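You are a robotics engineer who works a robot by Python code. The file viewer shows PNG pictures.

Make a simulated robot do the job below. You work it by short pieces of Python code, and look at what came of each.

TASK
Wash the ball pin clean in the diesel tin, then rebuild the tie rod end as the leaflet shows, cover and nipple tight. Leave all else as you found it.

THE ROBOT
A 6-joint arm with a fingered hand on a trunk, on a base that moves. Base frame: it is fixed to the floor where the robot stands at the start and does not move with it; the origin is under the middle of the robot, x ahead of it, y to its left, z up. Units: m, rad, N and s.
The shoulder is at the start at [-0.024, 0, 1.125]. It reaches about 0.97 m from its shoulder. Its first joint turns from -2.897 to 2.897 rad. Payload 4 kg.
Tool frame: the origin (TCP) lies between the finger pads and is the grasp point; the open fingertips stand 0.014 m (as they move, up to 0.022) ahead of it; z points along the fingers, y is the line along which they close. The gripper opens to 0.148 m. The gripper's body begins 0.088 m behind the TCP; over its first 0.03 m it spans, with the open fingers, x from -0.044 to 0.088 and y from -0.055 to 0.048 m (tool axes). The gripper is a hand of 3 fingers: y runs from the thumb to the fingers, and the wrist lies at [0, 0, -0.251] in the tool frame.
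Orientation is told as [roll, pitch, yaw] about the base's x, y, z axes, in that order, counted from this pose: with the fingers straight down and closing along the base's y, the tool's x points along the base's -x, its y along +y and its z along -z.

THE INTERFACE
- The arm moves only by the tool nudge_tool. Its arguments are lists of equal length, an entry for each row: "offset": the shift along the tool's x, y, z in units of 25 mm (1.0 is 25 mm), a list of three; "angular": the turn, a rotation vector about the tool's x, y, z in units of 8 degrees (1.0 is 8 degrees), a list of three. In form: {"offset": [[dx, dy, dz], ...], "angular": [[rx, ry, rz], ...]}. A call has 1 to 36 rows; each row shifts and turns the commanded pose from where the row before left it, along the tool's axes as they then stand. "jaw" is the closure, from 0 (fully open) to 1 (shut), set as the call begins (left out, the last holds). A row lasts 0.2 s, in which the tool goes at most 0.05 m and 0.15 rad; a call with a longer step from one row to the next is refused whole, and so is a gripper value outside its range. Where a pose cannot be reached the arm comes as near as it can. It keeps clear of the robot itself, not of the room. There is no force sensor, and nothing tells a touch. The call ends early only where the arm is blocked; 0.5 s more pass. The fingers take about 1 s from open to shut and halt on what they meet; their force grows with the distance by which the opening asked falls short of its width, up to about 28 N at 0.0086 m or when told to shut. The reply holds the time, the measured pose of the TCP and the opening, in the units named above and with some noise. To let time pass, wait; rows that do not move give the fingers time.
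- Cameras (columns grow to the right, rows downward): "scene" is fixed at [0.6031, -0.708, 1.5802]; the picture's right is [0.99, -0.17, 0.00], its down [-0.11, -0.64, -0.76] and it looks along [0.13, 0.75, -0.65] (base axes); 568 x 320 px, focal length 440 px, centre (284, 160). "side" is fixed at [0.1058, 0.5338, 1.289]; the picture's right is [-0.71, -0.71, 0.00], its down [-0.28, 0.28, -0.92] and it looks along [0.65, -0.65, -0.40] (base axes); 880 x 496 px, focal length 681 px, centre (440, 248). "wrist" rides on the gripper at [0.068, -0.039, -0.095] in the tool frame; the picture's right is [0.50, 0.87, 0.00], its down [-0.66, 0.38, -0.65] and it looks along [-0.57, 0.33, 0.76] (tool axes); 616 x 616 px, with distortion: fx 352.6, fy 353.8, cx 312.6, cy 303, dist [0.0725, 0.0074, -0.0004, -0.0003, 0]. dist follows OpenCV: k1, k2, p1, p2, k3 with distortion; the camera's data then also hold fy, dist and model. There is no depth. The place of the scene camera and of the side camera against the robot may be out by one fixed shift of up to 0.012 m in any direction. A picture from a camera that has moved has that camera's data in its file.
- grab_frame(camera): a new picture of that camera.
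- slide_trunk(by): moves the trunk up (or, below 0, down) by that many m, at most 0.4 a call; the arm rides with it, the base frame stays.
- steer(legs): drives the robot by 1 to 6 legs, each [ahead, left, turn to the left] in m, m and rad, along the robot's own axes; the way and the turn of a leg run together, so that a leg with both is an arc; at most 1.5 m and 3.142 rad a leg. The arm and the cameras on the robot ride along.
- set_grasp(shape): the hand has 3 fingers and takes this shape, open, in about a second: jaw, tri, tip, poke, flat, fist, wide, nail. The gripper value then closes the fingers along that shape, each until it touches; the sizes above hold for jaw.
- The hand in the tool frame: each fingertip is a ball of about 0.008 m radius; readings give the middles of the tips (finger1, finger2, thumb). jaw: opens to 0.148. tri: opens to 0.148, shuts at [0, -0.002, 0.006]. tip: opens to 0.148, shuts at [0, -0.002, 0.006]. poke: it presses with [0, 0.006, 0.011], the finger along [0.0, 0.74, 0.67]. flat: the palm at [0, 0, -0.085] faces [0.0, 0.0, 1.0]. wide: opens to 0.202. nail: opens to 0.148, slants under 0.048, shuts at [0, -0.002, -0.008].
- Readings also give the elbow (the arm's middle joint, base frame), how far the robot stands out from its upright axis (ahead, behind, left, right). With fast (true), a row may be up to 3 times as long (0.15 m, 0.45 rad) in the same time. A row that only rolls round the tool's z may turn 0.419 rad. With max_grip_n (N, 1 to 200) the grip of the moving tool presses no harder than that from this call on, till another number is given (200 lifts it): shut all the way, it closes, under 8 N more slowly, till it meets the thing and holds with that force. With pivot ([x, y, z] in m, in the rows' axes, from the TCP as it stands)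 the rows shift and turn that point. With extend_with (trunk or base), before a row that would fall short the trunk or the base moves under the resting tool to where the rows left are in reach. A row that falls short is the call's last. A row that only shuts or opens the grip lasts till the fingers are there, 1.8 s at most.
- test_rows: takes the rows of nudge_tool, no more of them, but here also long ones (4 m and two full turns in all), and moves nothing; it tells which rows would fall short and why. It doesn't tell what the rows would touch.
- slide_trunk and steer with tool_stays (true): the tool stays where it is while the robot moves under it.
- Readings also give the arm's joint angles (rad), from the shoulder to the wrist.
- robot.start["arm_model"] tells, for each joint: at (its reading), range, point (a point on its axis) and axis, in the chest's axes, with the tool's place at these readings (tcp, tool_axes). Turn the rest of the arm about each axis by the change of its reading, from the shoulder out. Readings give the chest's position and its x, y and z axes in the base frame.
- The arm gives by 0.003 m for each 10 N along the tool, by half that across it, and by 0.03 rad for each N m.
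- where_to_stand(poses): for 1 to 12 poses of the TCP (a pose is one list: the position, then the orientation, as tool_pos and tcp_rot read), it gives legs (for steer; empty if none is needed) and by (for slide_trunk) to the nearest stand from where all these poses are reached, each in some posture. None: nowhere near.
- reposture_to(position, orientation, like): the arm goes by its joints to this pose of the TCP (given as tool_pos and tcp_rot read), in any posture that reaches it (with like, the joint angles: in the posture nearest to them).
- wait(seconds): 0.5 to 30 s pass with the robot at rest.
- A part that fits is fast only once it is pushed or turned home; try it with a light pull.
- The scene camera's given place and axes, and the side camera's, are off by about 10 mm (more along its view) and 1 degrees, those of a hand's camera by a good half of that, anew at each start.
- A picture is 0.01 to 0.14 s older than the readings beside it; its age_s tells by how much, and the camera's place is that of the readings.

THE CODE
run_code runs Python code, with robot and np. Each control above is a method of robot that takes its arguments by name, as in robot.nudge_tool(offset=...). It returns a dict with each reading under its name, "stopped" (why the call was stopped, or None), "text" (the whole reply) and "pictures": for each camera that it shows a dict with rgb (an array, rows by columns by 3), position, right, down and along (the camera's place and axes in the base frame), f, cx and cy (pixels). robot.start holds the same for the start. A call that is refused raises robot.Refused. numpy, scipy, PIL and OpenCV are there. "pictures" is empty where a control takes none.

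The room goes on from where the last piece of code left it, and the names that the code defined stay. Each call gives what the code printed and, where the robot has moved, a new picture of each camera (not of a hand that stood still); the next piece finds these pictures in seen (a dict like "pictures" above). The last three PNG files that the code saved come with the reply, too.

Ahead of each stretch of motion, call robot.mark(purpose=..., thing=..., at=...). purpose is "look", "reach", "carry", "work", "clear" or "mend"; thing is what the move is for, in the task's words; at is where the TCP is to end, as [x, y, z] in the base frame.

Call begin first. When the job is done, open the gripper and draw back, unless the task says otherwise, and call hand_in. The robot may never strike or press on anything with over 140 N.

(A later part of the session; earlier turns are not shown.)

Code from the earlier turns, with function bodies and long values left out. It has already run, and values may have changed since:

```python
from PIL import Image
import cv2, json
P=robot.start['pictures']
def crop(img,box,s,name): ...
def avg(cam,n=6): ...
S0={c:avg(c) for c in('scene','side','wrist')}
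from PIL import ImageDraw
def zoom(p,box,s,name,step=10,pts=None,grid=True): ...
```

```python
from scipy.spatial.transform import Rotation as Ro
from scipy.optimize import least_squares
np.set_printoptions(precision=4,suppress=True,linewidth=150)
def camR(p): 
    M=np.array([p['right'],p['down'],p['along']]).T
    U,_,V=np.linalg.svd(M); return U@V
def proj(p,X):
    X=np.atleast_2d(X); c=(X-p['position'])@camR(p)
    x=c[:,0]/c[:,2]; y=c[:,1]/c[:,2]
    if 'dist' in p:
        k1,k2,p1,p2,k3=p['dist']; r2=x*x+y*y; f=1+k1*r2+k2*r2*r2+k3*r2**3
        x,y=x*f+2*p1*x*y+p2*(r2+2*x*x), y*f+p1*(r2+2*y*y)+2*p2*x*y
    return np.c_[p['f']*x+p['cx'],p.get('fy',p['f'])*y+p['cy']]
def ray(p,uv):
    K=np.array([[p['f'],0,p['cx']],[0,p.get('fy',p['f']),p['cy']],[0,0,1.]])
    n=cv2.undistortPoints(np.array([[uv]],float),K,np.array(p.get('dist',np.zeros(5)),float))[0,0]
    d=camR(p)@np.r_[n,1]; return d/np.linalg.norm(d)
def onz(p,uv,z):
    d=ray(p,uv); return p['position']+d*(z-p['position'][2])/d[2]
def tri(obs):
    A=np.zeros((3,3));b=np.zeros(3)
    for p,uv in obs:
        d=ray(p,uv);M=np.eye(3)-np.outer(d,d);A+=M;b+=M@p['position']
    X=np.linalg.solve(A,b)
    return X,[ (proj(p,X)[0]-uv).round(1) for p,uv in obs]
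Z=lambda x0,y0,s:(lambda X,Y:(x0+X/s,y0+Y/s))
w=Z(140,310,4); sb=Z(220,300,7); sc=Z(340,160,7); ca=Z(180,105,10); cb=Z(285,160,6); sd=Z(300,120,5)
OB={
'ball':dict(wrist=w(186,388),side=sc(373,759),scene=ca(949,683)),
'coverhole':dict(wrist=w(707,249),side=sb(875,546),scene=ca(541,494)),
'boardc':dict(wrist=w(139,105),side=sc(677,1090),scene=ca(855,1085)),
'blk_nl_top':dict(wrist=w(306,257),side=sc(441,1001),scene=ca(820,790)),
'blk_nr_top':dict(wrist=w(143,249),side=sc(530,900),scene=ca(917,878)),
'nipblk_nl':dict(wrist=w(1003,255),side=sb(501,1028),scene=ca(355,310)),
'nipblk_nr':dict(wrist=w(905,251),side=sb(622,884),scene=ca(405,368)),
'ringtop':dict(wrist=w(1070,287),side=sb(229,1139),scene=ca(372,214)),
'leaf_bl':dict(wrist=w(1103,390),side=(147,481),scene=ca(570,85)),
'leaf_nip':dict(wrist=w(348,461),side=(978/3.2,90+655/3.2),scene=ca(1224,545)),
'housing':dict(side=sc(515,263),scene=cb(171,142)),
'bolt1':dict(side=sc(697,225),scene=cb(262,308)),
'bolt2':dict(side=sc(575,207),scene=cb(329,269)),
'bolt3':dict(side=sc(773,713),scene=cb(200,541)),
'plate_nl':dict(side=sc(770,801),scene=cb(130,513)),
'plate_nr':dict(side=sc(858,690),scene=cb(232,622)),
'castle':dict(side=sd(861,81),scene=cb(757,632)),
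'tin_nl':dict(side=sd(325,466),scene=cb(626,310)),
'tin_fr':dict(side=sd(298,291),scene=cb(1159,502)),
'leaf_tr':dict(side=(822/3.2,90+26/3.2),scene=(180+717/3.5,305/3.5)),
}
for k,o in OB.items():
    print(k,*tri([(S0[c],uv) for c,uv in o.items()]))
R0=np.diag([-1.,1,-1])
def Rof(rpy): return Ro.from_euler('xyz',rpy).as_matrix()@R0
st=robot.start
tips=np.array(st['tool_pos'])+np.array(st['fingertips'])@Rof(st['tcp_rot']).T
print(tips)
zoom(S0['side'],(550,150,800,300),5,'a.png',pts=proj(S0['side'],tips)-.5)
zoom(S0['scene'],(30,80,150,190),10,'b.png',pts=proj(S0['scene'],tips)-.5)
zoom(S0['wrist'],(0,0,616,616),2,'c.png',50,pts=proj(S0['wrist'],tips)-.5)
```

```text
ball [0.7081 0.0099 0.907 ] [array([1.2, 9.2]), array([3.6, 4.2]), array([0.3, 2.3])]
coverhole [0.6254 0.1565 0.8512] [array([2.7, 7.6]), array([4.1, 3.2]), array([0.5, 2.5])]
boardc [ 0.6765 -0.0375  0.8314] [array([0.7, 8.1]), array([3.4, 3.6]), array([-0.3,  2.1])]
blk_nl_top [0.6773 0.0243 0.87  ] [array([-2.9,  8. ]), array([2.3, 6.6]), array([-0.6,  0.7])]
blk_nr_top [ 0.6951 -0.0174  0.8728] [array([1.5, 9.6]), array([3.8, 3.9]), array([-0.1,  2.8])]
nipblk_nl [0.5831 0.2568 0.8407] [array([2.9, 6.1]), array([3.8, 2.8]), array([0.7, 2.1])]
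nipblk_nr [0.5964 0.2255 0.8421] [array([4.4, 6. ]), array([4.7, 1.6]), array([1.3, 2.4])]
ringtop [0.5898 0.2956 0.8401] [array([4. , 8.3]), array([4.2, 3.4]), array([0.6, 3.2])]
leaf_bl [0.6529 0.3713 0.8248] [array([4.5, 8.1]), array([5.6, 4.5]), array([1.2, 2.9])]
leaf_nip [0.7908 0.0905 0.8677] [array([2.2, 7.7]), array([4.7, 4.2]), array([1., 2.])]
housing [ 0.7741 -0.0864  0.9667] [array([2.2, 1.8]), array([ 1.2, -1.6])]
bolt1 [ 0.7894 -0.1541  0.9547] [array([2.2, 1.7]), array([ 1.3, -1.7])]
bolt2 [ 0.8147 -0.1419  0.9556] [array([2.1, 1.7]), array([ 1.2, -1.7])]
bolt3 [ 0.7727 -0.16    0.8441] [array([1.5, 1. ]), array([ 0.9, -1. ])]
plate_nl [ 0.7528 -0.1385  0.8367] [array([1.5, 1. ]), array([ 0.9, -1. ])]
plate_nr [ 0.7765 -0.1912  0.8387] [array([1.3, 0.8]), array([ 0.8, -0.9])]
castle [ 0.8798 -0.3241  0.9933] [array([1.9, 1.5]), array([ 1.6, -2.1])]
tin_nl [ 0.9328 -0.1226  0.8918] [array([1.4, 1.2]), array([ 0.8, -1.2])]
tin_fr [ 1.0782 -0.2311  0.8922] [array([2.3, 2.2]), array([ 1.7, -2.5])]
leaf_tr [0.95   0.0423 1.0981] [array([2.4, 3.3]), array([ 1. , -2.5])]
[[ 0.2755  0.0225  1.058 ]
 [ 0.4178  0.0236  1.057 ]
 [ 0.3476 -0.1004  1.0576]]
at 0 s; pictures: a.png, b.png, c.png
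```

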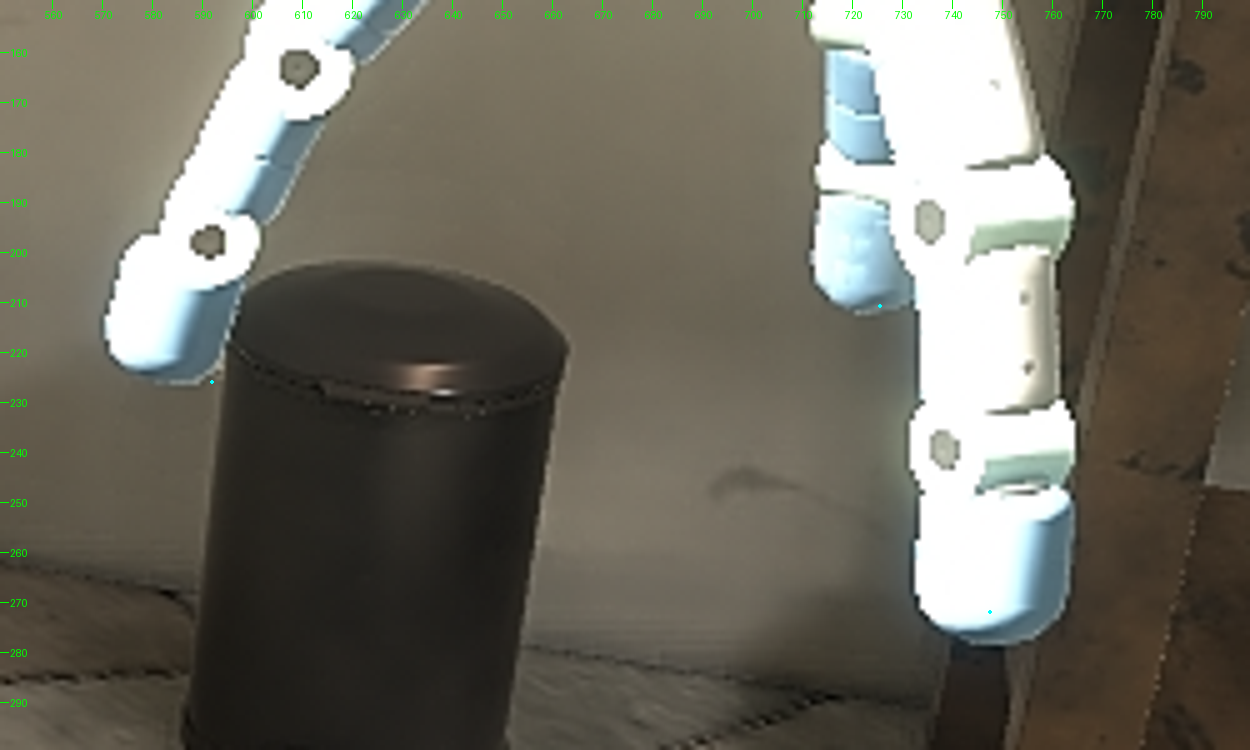

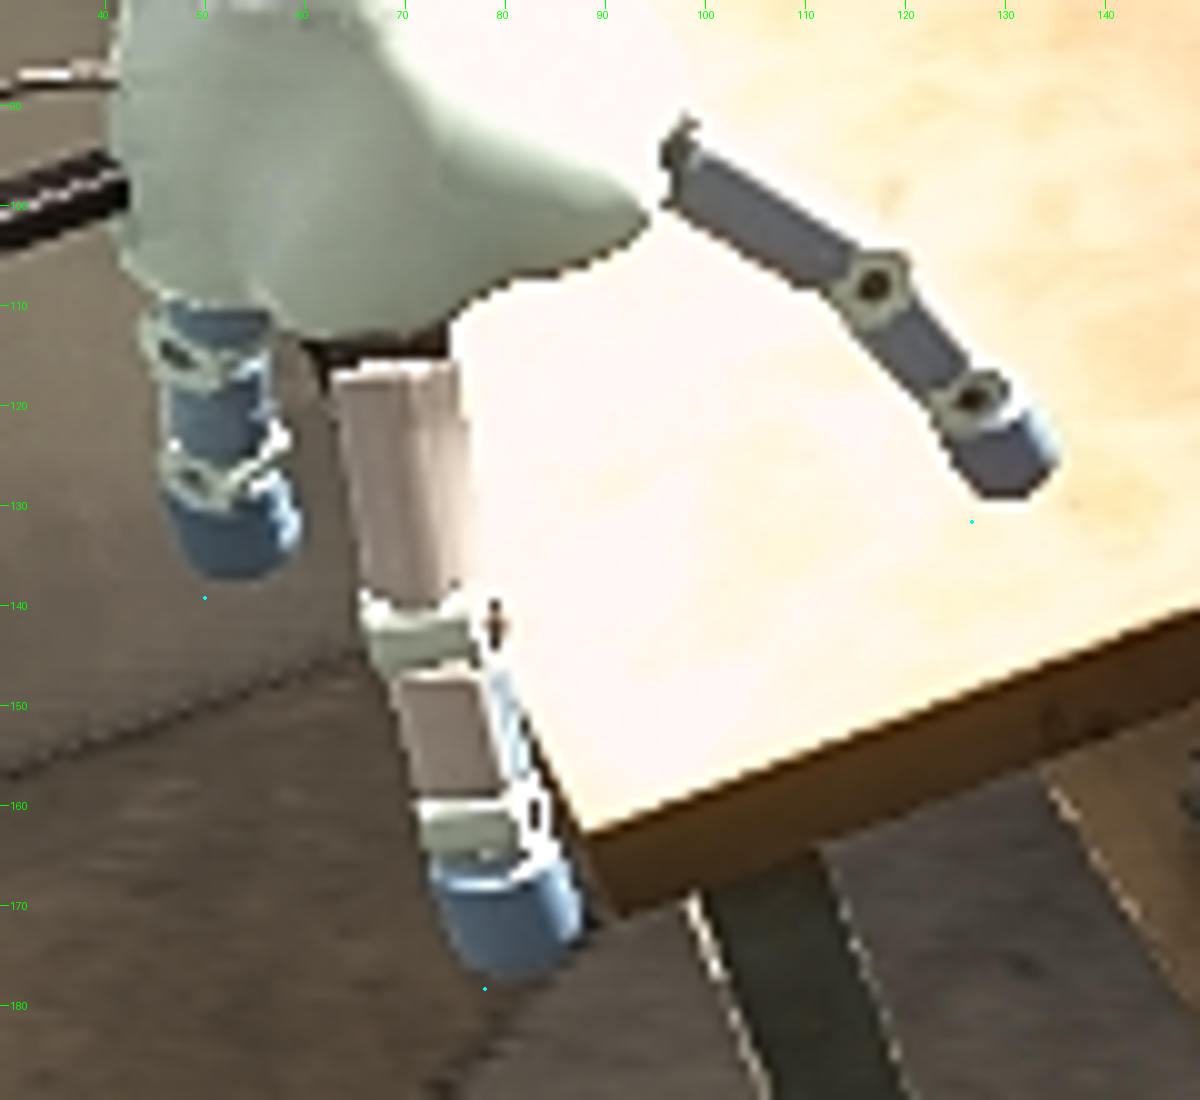

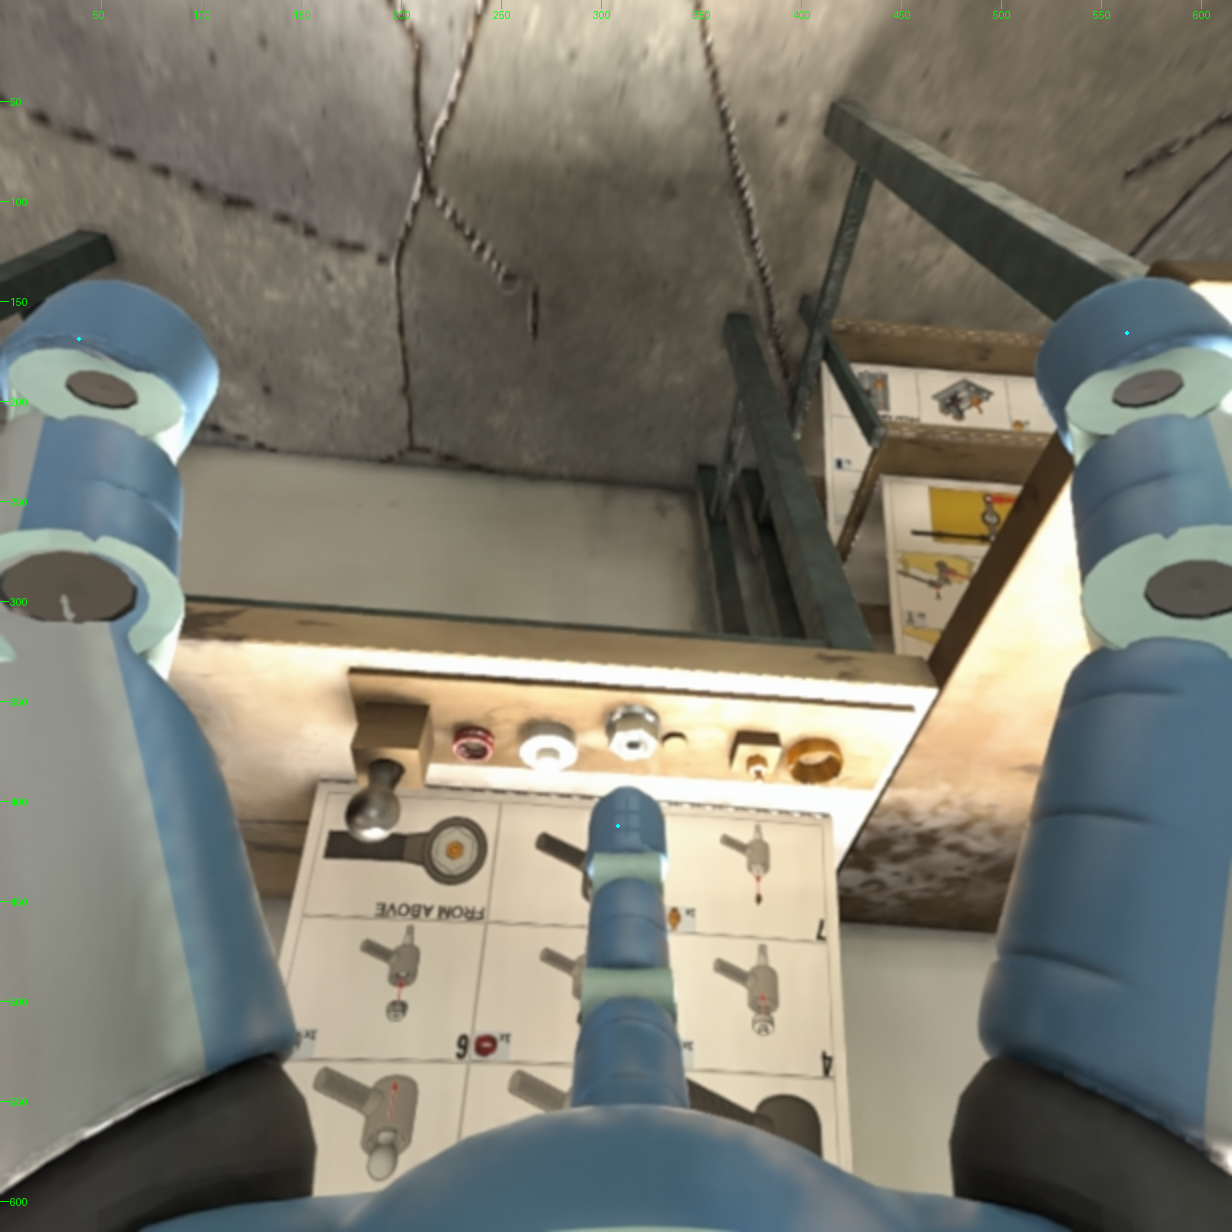

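```python
for i in range(4):
    r=robot.grab_frame(camera='wrist'); p=r['pictures']['wrist']; print(p['position'],p['right'],p['along'],p['age_s'])
print(r['text'], r['taken'])
print(robot.start['text'])
print([m for m in dir(robot) if not m.startswith('_')])
zoom(S0['scene'],(0,0,568,320),2.4,'a.png',50)
zoom(S0['side'],(0,0,880,496),1.6,'b.png',50)
print('left table corner',onz(S0['scene'],(89,163.5),0.83))
print('shelf',tri([(S0['scene'],(325,19.5)),(S0['side'],(227,17))]))
```

```text
[ 0.277  -0.0553  1.1578] [-0.4989  0.8667  0.0007] [ 0.5664  0.3266 -0.7566] 0.082
[ 0.277  -0.0553  1.1578] [-0.4989  0.8667  0.0007] [ 0.5664  0.3266 -0.7566] 0.082
[ 0.277  -0.0553  1.1578] [-0.4989  0.8667  0.0007] [ 0.5664  0.3266 -0.7566] 0.082
[ 0.277  -0.0553  1.1578] [-0.4989  0.8667  0.0007] [ 0.5664  0.3266 -0.7566] 0.082
taken 
time: 0.0
tool_pos: [0.3467, -0.0179, 1.0632]
tcp_rot: [-0.001, -0.001, 0.0]
finger_gap: 0.1479
shape: jaw
fingertips: [[0.0712, 0.0404, 0.0051], [-0.0711, 0.0415, 0.0062], [-0.0009, -0.0825, 0.0057]]
joint angles: [0.051, -0.038, 0.0, 2.133, 0.009, 0.913, -1.625]
elbow: [0.049, -0.0038, 1.4936]
trunk travel left (down, up): [-0.275, 0.042]
robot x, y, heading: [-0.0014, 0.0, -0.002]
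stands out: [0.428, 0.278, 0.341, 0.26]
chest position: [-0.0541, -0.0006, 1.1292]
chest axes: [[0.9912, 0.0, -0.1322], [0.0, 1.0, 0.0], [0.1322, 0.0, 0.9912]]
['Refused', 'start']
left table corner [0.2528 0.22   0.83  ]
shelf (array([0.8362, 0.1346, 1.2156]), [array([ 0.7, -3.2]), array([3.1, 5.4])])
at 0 s; pictures: a.png, b.png
```

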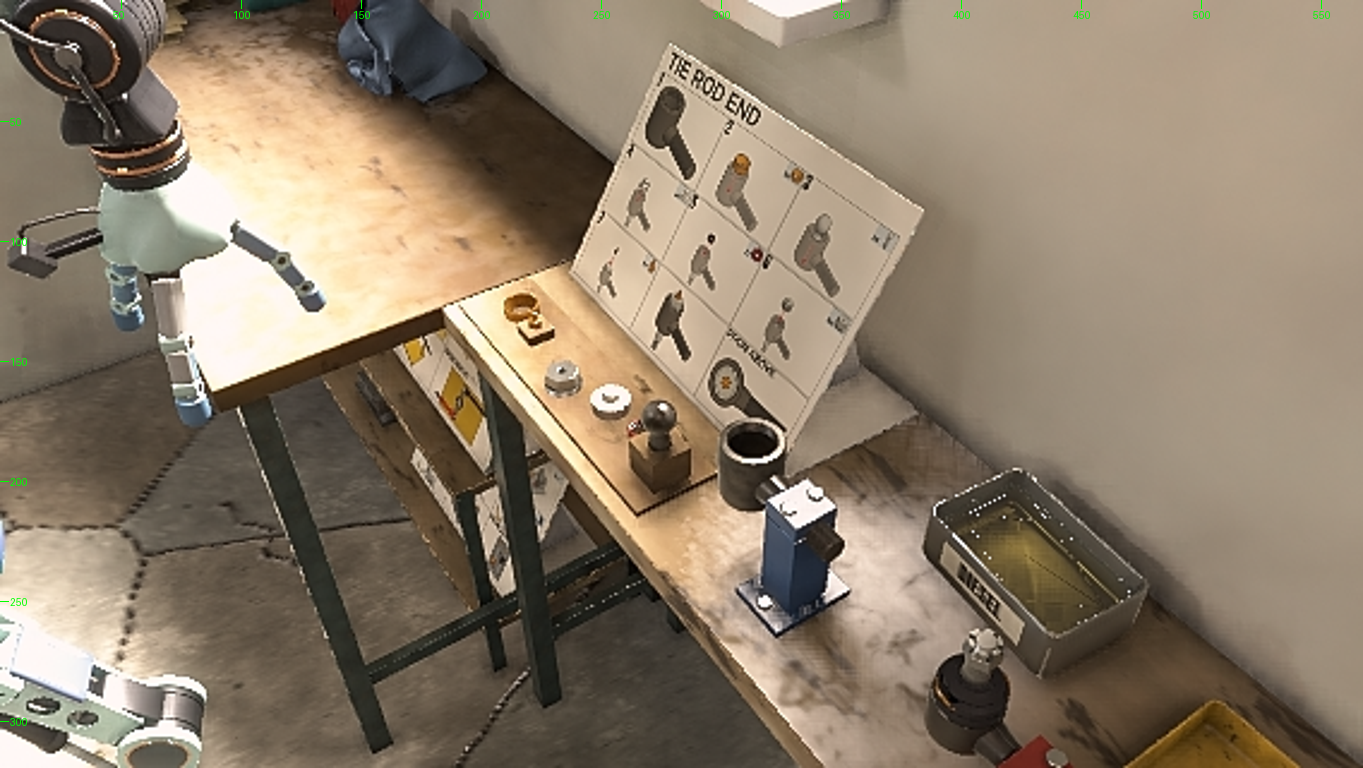

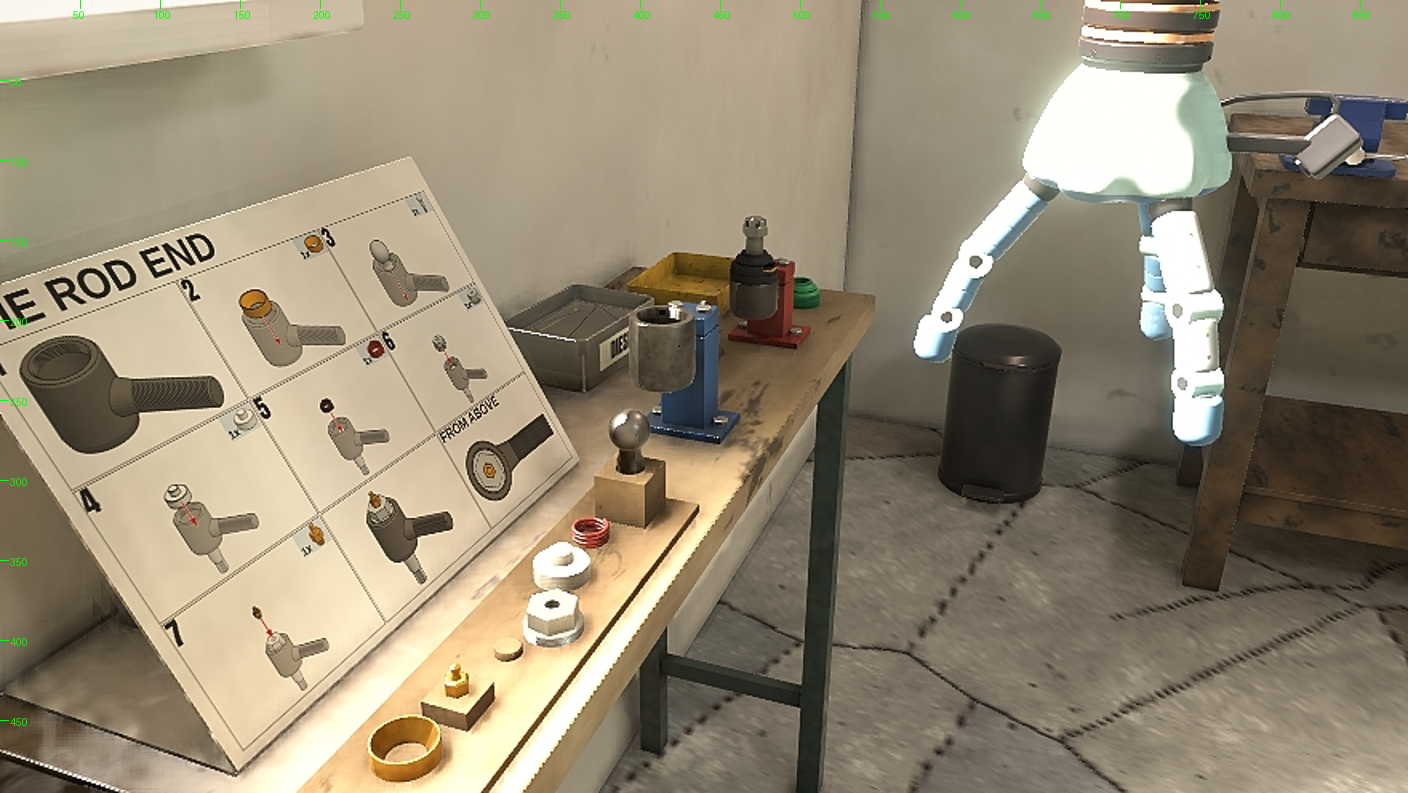

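```python
# bundle adjustment: corrections of scene, side (world) and wrist mount (camera frame)
def corr(p,c):
    R=camR(p); q=dict(p)
    q['position']=p['position']+R@c[:3]
    R2=R@Ro.from_rotvec(c[3:]).as_matrix()
    q['right'],q['down'],q['along']=R2.T
    return q
VIEW={'scene':S0['scene'],'side':S0['side'],'wrist':S0['wrist']}
def kind(v): return v if v in('scene','side') else 'wrist'
OB['blk_nl_top']['wrist']=w(292,257)
del OB['blk_nl_top']['wrist']
OB['leaf_bl']['side']=(470/3.2,90+1245/3.2)
f=Z(550,150,5); g=Z(30,80,10)
# fingertip ball centres (approx)
KNOWN=[(tips[0],'side',f(994,590),3),(tips[1],'side',f(165,335),3),(tips[2],'side',f(863,272),3),
       (tips[0],'scene',g(233,530),2),(tips[1],'scene',g(1000,455),2),(tips[2],'scene',g(513,925),2),
       (tips[0],'wrist',(570,178),6),(tips[1],'wrist',(54,178),6),(tips[2],'wrist',(313.5,411),4)]
KNOWN[-3:]=[(tips[0],'wrist',(54,172),6),(tips[2],'wrist',(570,172),6),(tips[1],'wrist',(313.5,411),4)]
print(proj(S0['wrist'],tips))
```

```text
[[563.4837 166.4284]
 [308.81   413.1572]
 [ 39.4109 169.4703]]
at 0 s; pictures: none, as the robot has not moved
```

```python
KNOWN[-3:]=[(tips[2],'wrist',(54,172),6),(tips[0],'wrist',(570,172),6),(tips[1],'wrist',(313.5,411),4)]
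LEVEL=[['blk_nl_top','blk_nr_top'],['nipblk_nl','nipblk_nr'],['bolt1','bolt2'],['plate_nl','plate_nr'],['tin_nl','tin_fr']]
CC=np.zeros(18)
def BA(verbose=True):
    global CC,PT,CV
    names=list(OB); X0=np.array([tri([(VIEW[v],uv) for v,uv in OB[k].items()])[0] for k in names])
    idx={'scene':0,'side':6,'wrist':12}
    def views(x): return {v:corr(p,x[idx[kind(v)]:idx[kind(v)]+6]) for v,p in VIEW.items()}
    def res(x):
        V=views(x); X=x[18:].reshape(-1,3); r=[]
        for i,k in enumerate(names):
            for v,uv in OB[k].items(): r+=list((proj(V[v],X[i])[0]-uv)/0.6)
        for P_,v,uv,s in KNOWN: r+=list((proj(V[v],P_)[0]-uv)/s)
        for L in LEVEL:
            z=np.array([X[names.index(k)][2] for k in L]); r+=list((z-z.mean())/0.0004)
        sg=np.array([.009,.009,.014,.012,.012,.012]*2+[.004,.004,.005,.007,.007,.007])
        return np.r_[r,x[:18]/sg]
    s=least_squares(res,np.r_[CC,X0.ravel()],loss='soft_l1',x_scale=0.01)
    CC=s.x[:18]; PT=dict(zip(names,s.x[18:].reshape(-1,3))); CV=views(s.x)
    if verbose:
        print(CC.reshape(3,6),s.cost)
        for k in names: print(k,PT[k],{v:(proj(CV[v],PT[k])[0]-uv).round(1).tolist() for v,uv in OB[k].items()})
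        for P_,v,uv,s_ in KNOWN: print(v,(proj(CV[v],P_)[0]-uv).round(1))
BA()
```

```text
[[-0.0049  0.0016  0.0008 -0.0127  0.0004  0.0018]
 [ 0.0096  0.0017  0.027  -0.0092  0.0054 -0.0041]
 [-0.0026 -0.0005 -0.0023 -0.0032  0.0005 -0.0016]] 22.727152495332906
ball [0.7007 0.0017 0.9028] {'wrist': [-0.0, -0.0], 'side': [-0.2, -0.1], 'scene': [-0.3, 0.2]}
coverhole [0.6184 0.1456 0.8489] {'wrist': [-0.0, -0.0], 'side': [-0.1, -0.1], 'scene': [-0.1, 0.1]}
boardc [ 0.6701 -0.0452  0.8277] {'wrist': [-0.5, -0.0], 'side': [-0.3, 0.2], 'scene': [-0.5, -0.2]}
blk_nl_top [0.6727 0.0108 0.8677] {'side': [0.2, -0.0], 'scene': [0.2, -0.6]}
blk_nr_top [ 0.6889 -0.0259  0.8678] {'wrist': [-0.0, 0.5], 'side': [-0.0, 0.4], 'scene': [-0.1, 1.0]}
nipblk_nl [0.5756 0.2435 0.84  ] {'wrist': [-0.3, -1.1], 'side': [-0.3, -0.1], 'scene': [-0.4, -0.5]}
nipblk_nr [0.5899 0.2135 0.8399] {'wrist': [1.2, -1.4], 'side': [-0.1, -0.8], 'scene': [0.7, 0.0]}
ringtop [0.5828 0.2806 0.8392] {'wrist': [-0.1, 1.1], 'side': [0.1, 0.2], 'scene': [-0.2, 0.8]}
leaf_bl [0.6457 0.3539 0.8261] {'wrist': [0.0, 2.5], 'side': [0.3, 0.3], 'scene': [0.5, 0.0]}
leaf_nip [0.7822 0.0802 0.8641] {'wrist': [0.2, -0.4], 'side': [0.0, -0.3], 'scene': [0.2, -0.1]}
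housing [ 0.7658 -0.0959  0.9556] {'side': [0.2, 0.2], 'scene': [0.2, -0.3]}
bolt1 [ 0.7811 -0.1625  0.9434] {'side': [0.3, 0.0], 'scene': [0.2, -0.5]}
bolt2 [ 0.8063 -0.151   0.9435] {'side': [0.1, 0.3], 'scene': [0.2, -0.1]}
bolt3 [ 0.7645 -0.1698  0.8335] {'side': [0.1, 0.1], 'scene': [0.1, -0.1]}
plate_nl [ 0.7444 -0.1484  0.8271] {'side': [0.2, -0.2], 'scene': [0.1, -0.4]}
plate_nr [ 0.7684 -0.2008  0.8273] {'side': [-0.1, 0.3], 'scene': [0.0, 0.2]}
castle [ 0.8721 -0.331   0.9794] {'side': [-0.2, -0.2], 'scene': [-0.2, 0.2]}
tin_nl [ 0.9235 -0.1342  0.8789] {'side': [-0.4, -0.2], 'scene': [-0.3, 1.0]}
tin_fr [ 1.0686 -0.2419  0.8788] {'side': [0.1, -0.1], 'scene': [0.0, -0.2]}
leaf_tr [0.94   0.0291 1.0846] {'side': [-0.1, -0.1], 'scene': [-0.0, 0.1]}
side [-1.8 -1.5]
side [1.7 0.9]
side [ 1.3 -1.5]
scene [-0.9  0.7]
scene [-0.9  0.4]
scene [-0.3  0.2]
wrist [1.8 1.1]
wrist [-2.6 -1.6]
wrist [-0.   0.4]
at 0 s; pictures: none, as the robot has not moved
```

```python
th=np.radians(24.6); N=np.array([np.cos(th),np.sin(th),0]); T=np.array([np.sin(th),-np.cos(th),0]); UP=np.array([0,0,1.])
nt=lambda X:np.array([X@N,X@T,X[2]])
xyz=lambda n,t,z:n*N+t*T+z*UP
SC,SD,WR=CV['scene'],CV['side'],CV['wrist']
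for k in PT: print(k,nt(PT[k]))
zt=0.822
print('front edge',[nt(onz(SC,uv,zt)) for uv in (ca(45,235),ca(835,1200),cb(350,960))], nt(onz(SD,sd(1237,326),zt)))
print('wall',[nt(onz(SC,uv,zt)) for uv in (cb(600,85),cb(1260,610))])
print('tin',[nt(onz(SC,uv,0.8788)) for uv in (cb(626,310),cb(835,212),cb(1159,502),cb(925,633))])
print('tin bottom',nt(onz(SC,cb(888,738),zt)),nt(onz(SD,sd(325,627),zt)))
print('left table',nt(onz(SC,(89,163.5),zt)))
print('sill',tri([(SC,(325,19.5)),(SD,(227,17))]), nt(tri([(SC,(325,19.5)),(SD,(227,17))])[0]))
print('liquid',[nt(x) for x in [tri([(SC,cb(1128,528)),(SD,sd(303,336))])[0]]])
print('knee',onz(SC,(85,300),0.56))
def pose(X,yaw): return list(map(float,X))+[0,0,float(yaw)]
poses=[pose(PT['ringtop'],th),pose(PT['ball'],th),pose(PT['ball']+[0,0,.1],th),pose(PT['housing']+[0,0,.12],th),pose(PT['housing'],th),pose([0.996,-0.188,0.87],th),pose([0.996,-0.188,1.0],th)]
r=robot.where_to_stand(poses=poses); print(r)
```

```text
ball [0.6378 0.2902 0.9028]
coverhole [0.6229 0.125  0.8489]
boardc [0.5904 0.3201 0.8277]
blk_nl_top [0.6161 0.2702 0.8677]
blk_nr_top [0.6156 0.3103 0.8678]
nipblk_nl [0.6247 0.0182 0.84  ]
nipblk_nr [0.6252 0.0515 0.8399]
ringtop [ 0.6467 -0.0126  0.8392]
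leaf_bl [ 0.7344 -0.053   0.8261]
leaf_nip [0.7446 0.2527 0.8641]
housing [0.6564 0.406  0.9556]
bolt1 [0.6425 0.4729 0.9434]
bolt2 [0.6703 0.4729 0.9435]
bolt3 [0.6244 0.4726 0.8335]
plate_nl [0.6151 0.4448 0.8271]
plate_nr [0.6151 0.5024 0.8273]
castle [0.6552 0.664  0.9794]
tin_nl [0.7838 0.5064 0.8789]
tin_fr [0.8709 0.6648 0.8788]
leaf_tr [0.8668 0.3649 1.0846]
front edge [array([ 0.5776, -0.0805,  0.822 ]), array([0.5716, 0.3429, 0.822 ]), array([0.5709, 0.6166, 0.822 ])] [0.5687 0.9173 0.822 ]
wall [array([0.9103, 0.377 , 0.822 ]), array([0.9109, 0.6954, 0.822 ])]
tin [array([0.7863, 0.5048, 0.8788]), array([0.8835, 0.5137, 0.8788]), array([0.8705, 0.665 , 0.8788]), array([0.7671, 0.6557, 0.8788])]
tin bottom [0.767  0.6572 0.822 ] [0.7851 0.5055 0.822 ]
left table [ 0.3122 -0.0844  0.822 ]
sill (array([0.8277, 0.1203, 1.2014]), [array([ 0.1, -0.4]), array([0.4, 0.8])]) [0.8026 0.2352 1.2014]
liquid [array([0.8676, 0.6606, 0.8627])]
knee [ 0.1983 -0.0213  0.56  ]
{'stopped': None, 'text': 'legs: [[0.45, -0.15, 0.0]]\nby: 0.0', 'legs': [[0.45, -0.15, 0.0]], 'by': 0.0, 'pictures': {}}
at 0 s; pictures: scene, wrist, side
```

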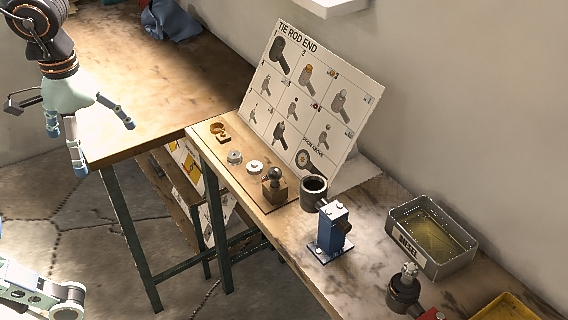

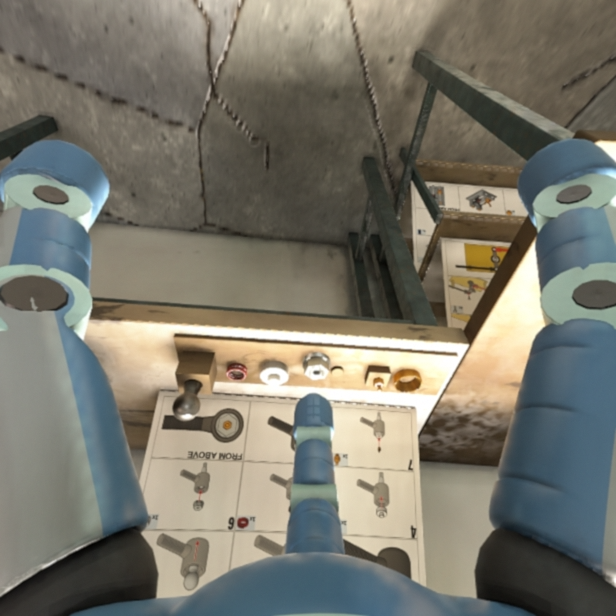

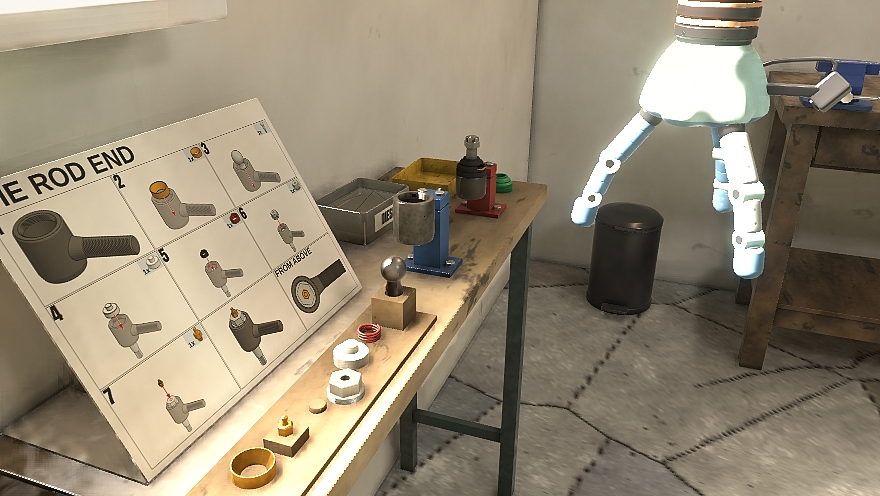

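```python
LOG=[]
def keep(r):
    global ST
    if 'tool_pos' in r: ST=r; LOG.append({k:v for k,v in r.items() if k!='pictures'})
    return r
def show(r=None):
    r=r or ST
    print('t',r['time'],'pos',r['tool_pos'],'rot',r['tcp_rot'],'gap',r['finger_gap'],'stopped',r['stopped'])
    print('  tips',r['fingertips'],'q',r['joint angles'],'base',r['robot x, y, heading'])
ST=robot.start
goal=xyz(0.26,0.34,0); mid=xyz(0.03,0.24,0)
print(mid,goal)
d=goal-mid
robot.mark(purpose='reach',thing='ball pin',at=[float(v) for v in PT['ball']])
# second leg is an arc (constant body twist): solve for it
a=0.43
Vm=np.array([[np.sin(a),-(1-np.cos(a))],[1-np.cos(a),np.sin(a)]])/a
l2=np.linalg.solve(Vm,d[:2]); print(l2)
r=keep(robot.steer(legs=[[float(mid[0]),float(mid[1]),0],[float(l2[0]),float(l2[1]),a]]))
print(r['text'])
```

```text
[ 0.1272 -0.2057  0.    ] [ 0.3779 -0.2009  0.    ]
[ 0.2479 -0.0492]
time: 4.4
tool_pos: [0.6971, -0.0688, 1.0634]
tcp_rot: [0.0, 0.0, 0.436]
finger_gap: 0.1479
shape: jaw
fingertips: [[0.0712, 0.0404, 0.0051], [-0.0711, 0.0415, 0.0062], [-0.0009, -0.0825, 0.0057]]
joint angles: [0.051, -0.038, 0.0, 2.133, 0.009, 0.913, -1.625]
elbow: [0.421, -0.1809, 1.4949]
trunk travel left (down, up): [-0.275, 0.042]
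robot x, y, heading: [0.3772, -0.1984, 0.432]
stands out: [0.428, 0.278, 0.341, 0.26]
chest position: [0.3283, -0.2219, 1.1295]
chest axes: [[0.8991, 0.4174, -0.132], [-0.4211, 0.907, -0.0001], [0.1196, 0.0557, 0.9913]]
at 4 s; pictures: scene, wrist, side
```

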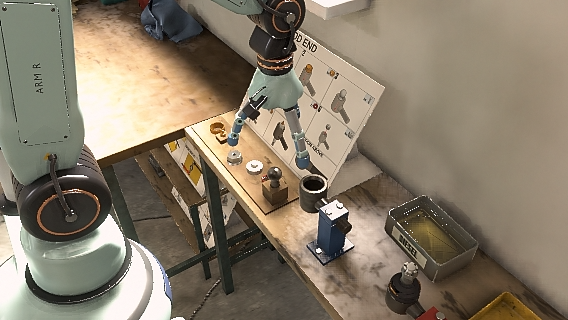

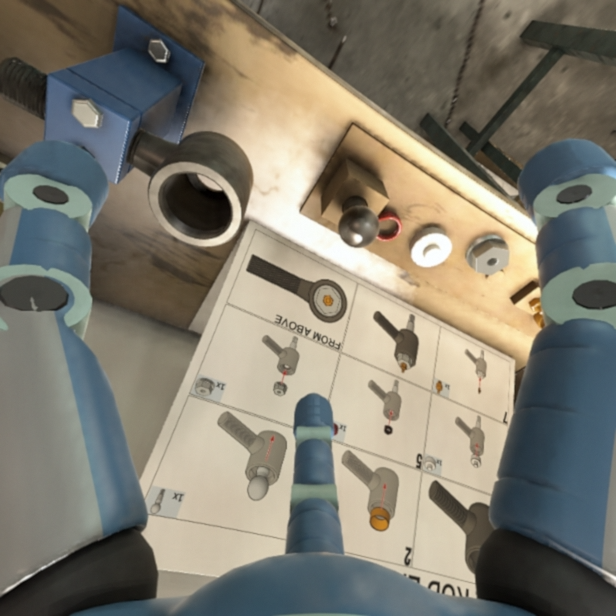

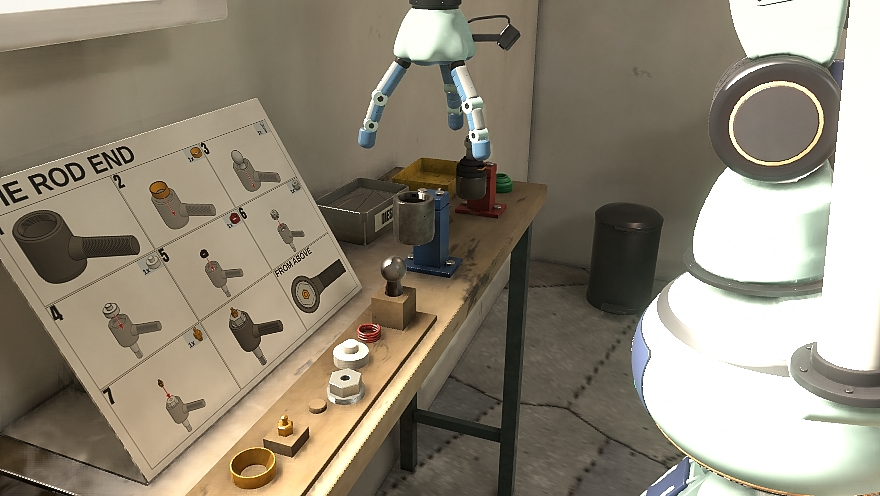

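```python
S1={c:avg(c,4) for c in('scene','side','wrist')}
def mount(p,st):
    R=Rof(st['tcp_rot']); return R.T@(p['position']-np.array(st['tool_pos'])), (R.T@camR(p))
print(mount(S0['wrist'],robot.start)); print(mount(S1['wrist'],ST))
W1=corr(S1['wrist'],CC[12:])
pp=proj(W1,np.array(list(PT.values())))
zoom(S1['wrist'],(30,0,270,260),5,'a.png',pts=pp-.5)
zoom(S1['wrist'],(280,110,560,330),5,'b.png',pts=pp-.5)
zoom(np.ascontiguousarray(S1['wrist']['rgb'][::-1,::-1]),(70,10,490,400),3.2,'c.png',grid=False)
```

```text
(array([ 0.0696, -0.0375, -0.0946]), array([[ 0.4988, -0.6566, -0.5657],
       [ 0.8667,  0.3764,  0.3274],
       [-0.0021, -0.6536,  0.7569]]))
(array([ 0.0687, -0.0397, -0.0944]), array([[ 0.4973, -0.6561, -0.5677],
       [ 0.8676,  0.3759,  0.3255],
       [-0.0002, -0.6544,  0.7561]]))
at 4 s; pictures: a.png, b.png, c.png
```

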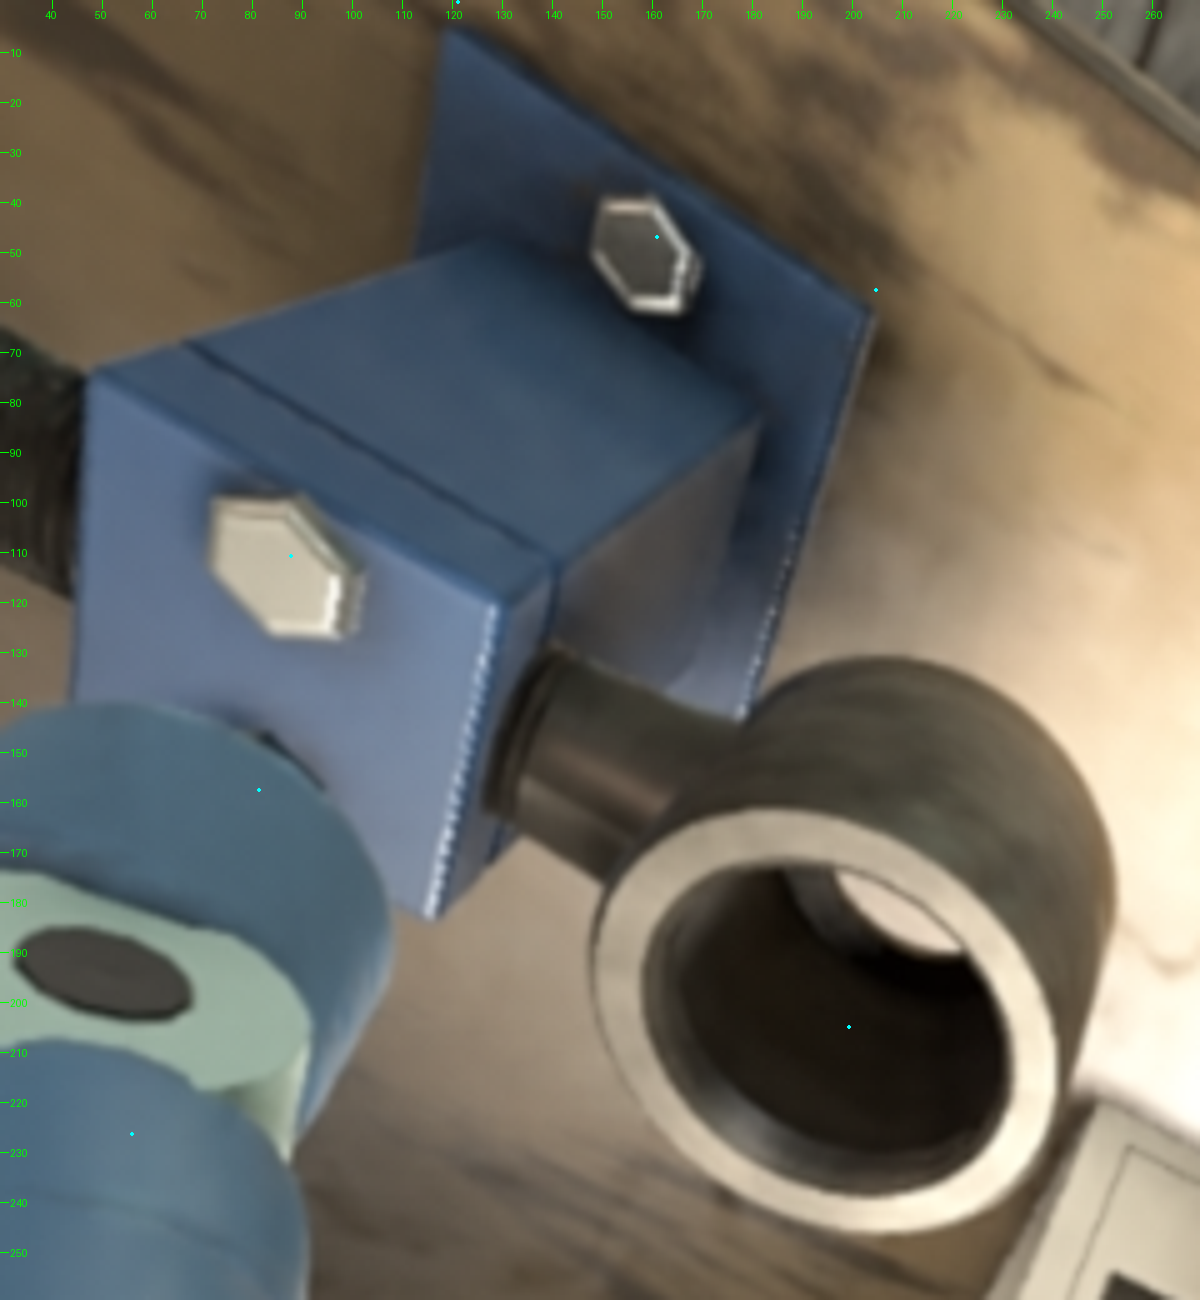

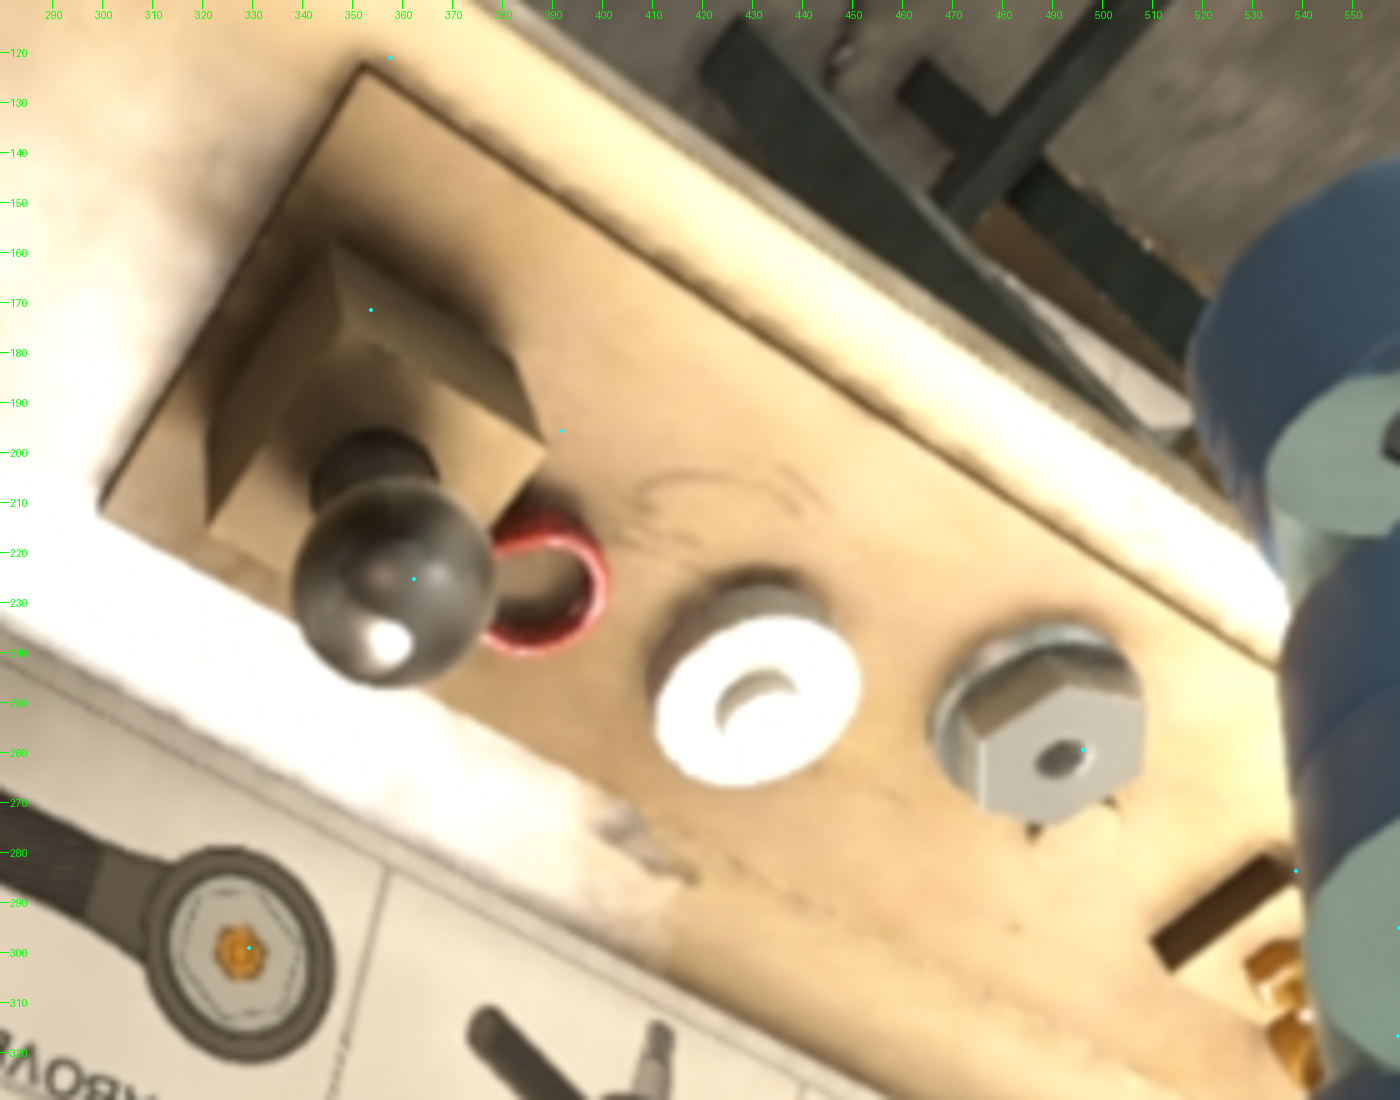

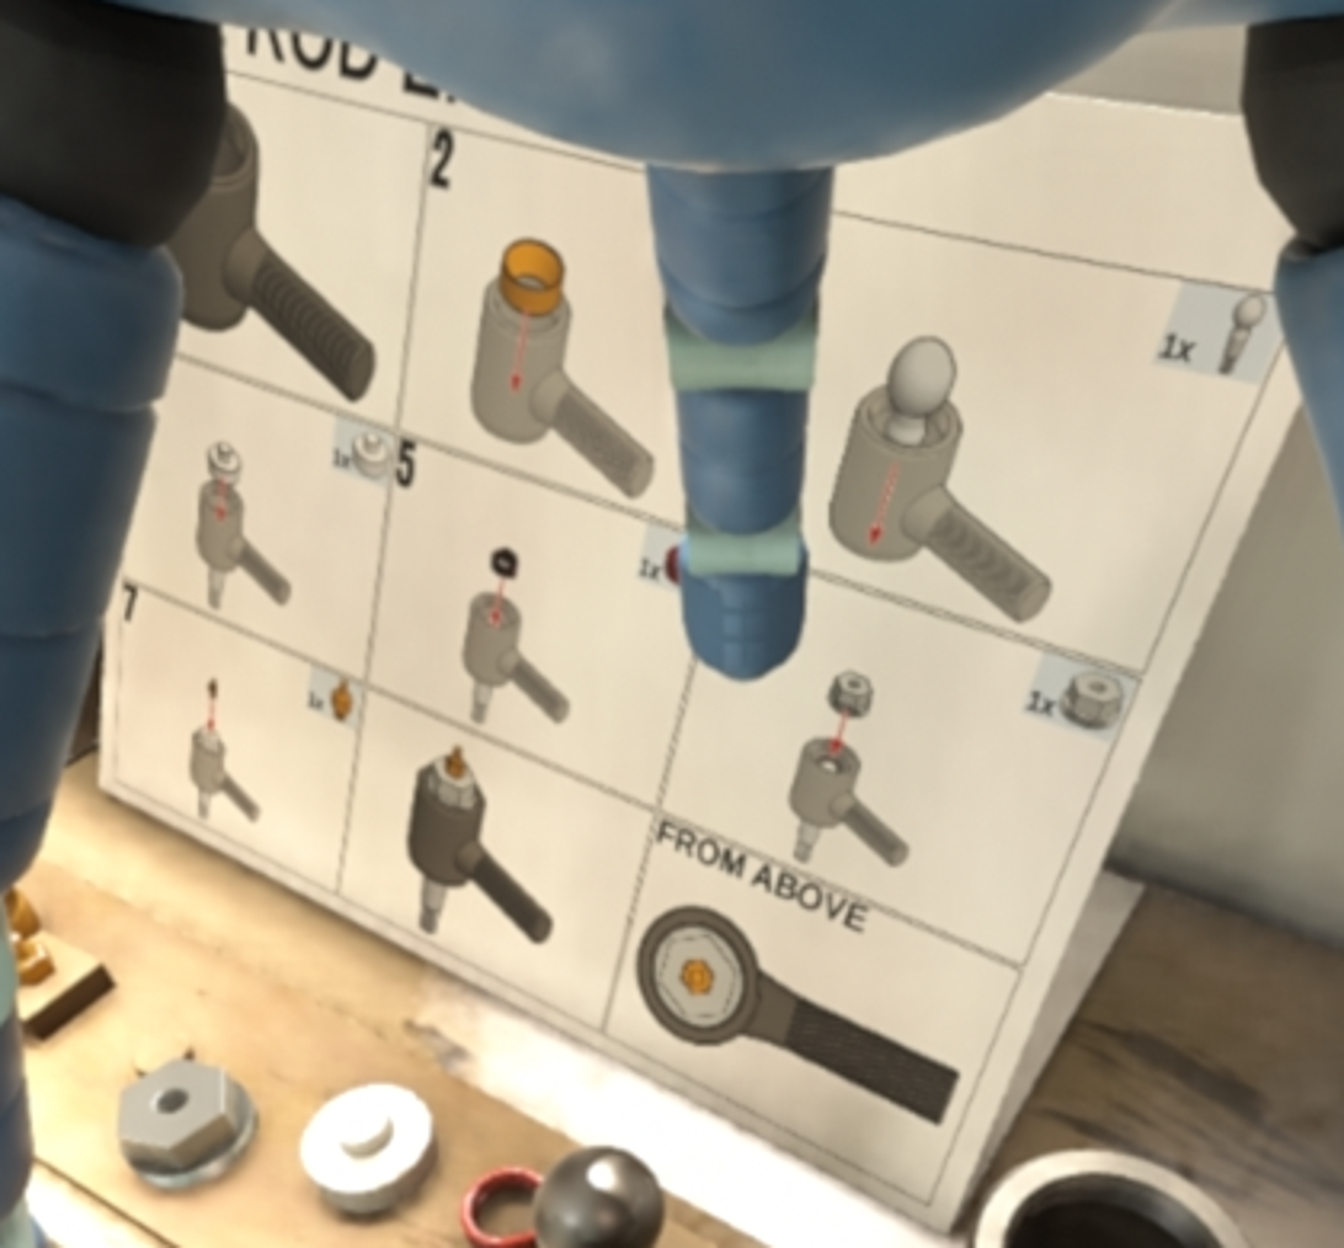

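```python
for i in range(3):
    r=keep(robot.wait(seconds=0.5)); p=robot.grab_frame(camera='wrist')['pictures']['wrist']
    print(r['time'],r['tool_pos'],r['tcp_rot'],r['joint angles'],r['robot x, y, heading'],r['chest position'],'|',p['position'],p['right'],mount(p,r)[0])
```

```text
4.9 [0.6966, -0.0705, 1.0629] [0.0, 0.0, 0.436] [0.051, -0.038, 0.0, 2.133, 0.009, 0.913, -1.625] [0.3775, -0.1984, 0.432] [0.3288, -0.2218, 1.1295] | [ 0.6518 -0.1332  1.1575] [-0.8183  0.5748 -0.0012] [ 0.0671 -0.0379 -0.0946]
5.4 [0.6966, -0.0705, 1.0629] [0.0, 0.0, 0.436] [0.051, -0.038, 0.0, 2.133, 0.009, 0.913, -1.625] [0.3775, -0.1984, 0.432] [0.3288, -0.2218, 1.1295] | [ 0.6518 -0.1332  1.1575] [-0.8183  0.5748 -0.0012] [ 0.0671 -0.0379 -0.0946]
5.9 [0.6966, -0.0705, 1.0629] [0.0, 0.0, 0.436] [0.051, -0.038, 0.0, 2.133, 0.009, 0.913, -1.625] [0.3775, -0.1984, 0.432] [0.3288, -0.2218, 1.1295] | [ 0.6518 -0.1332  1.1575] [-0.8183  0.5748 -0.0012] [ 0.0671 -0.0379 -0.0946]
at 6 s; pictures: scene, wrist, side
```

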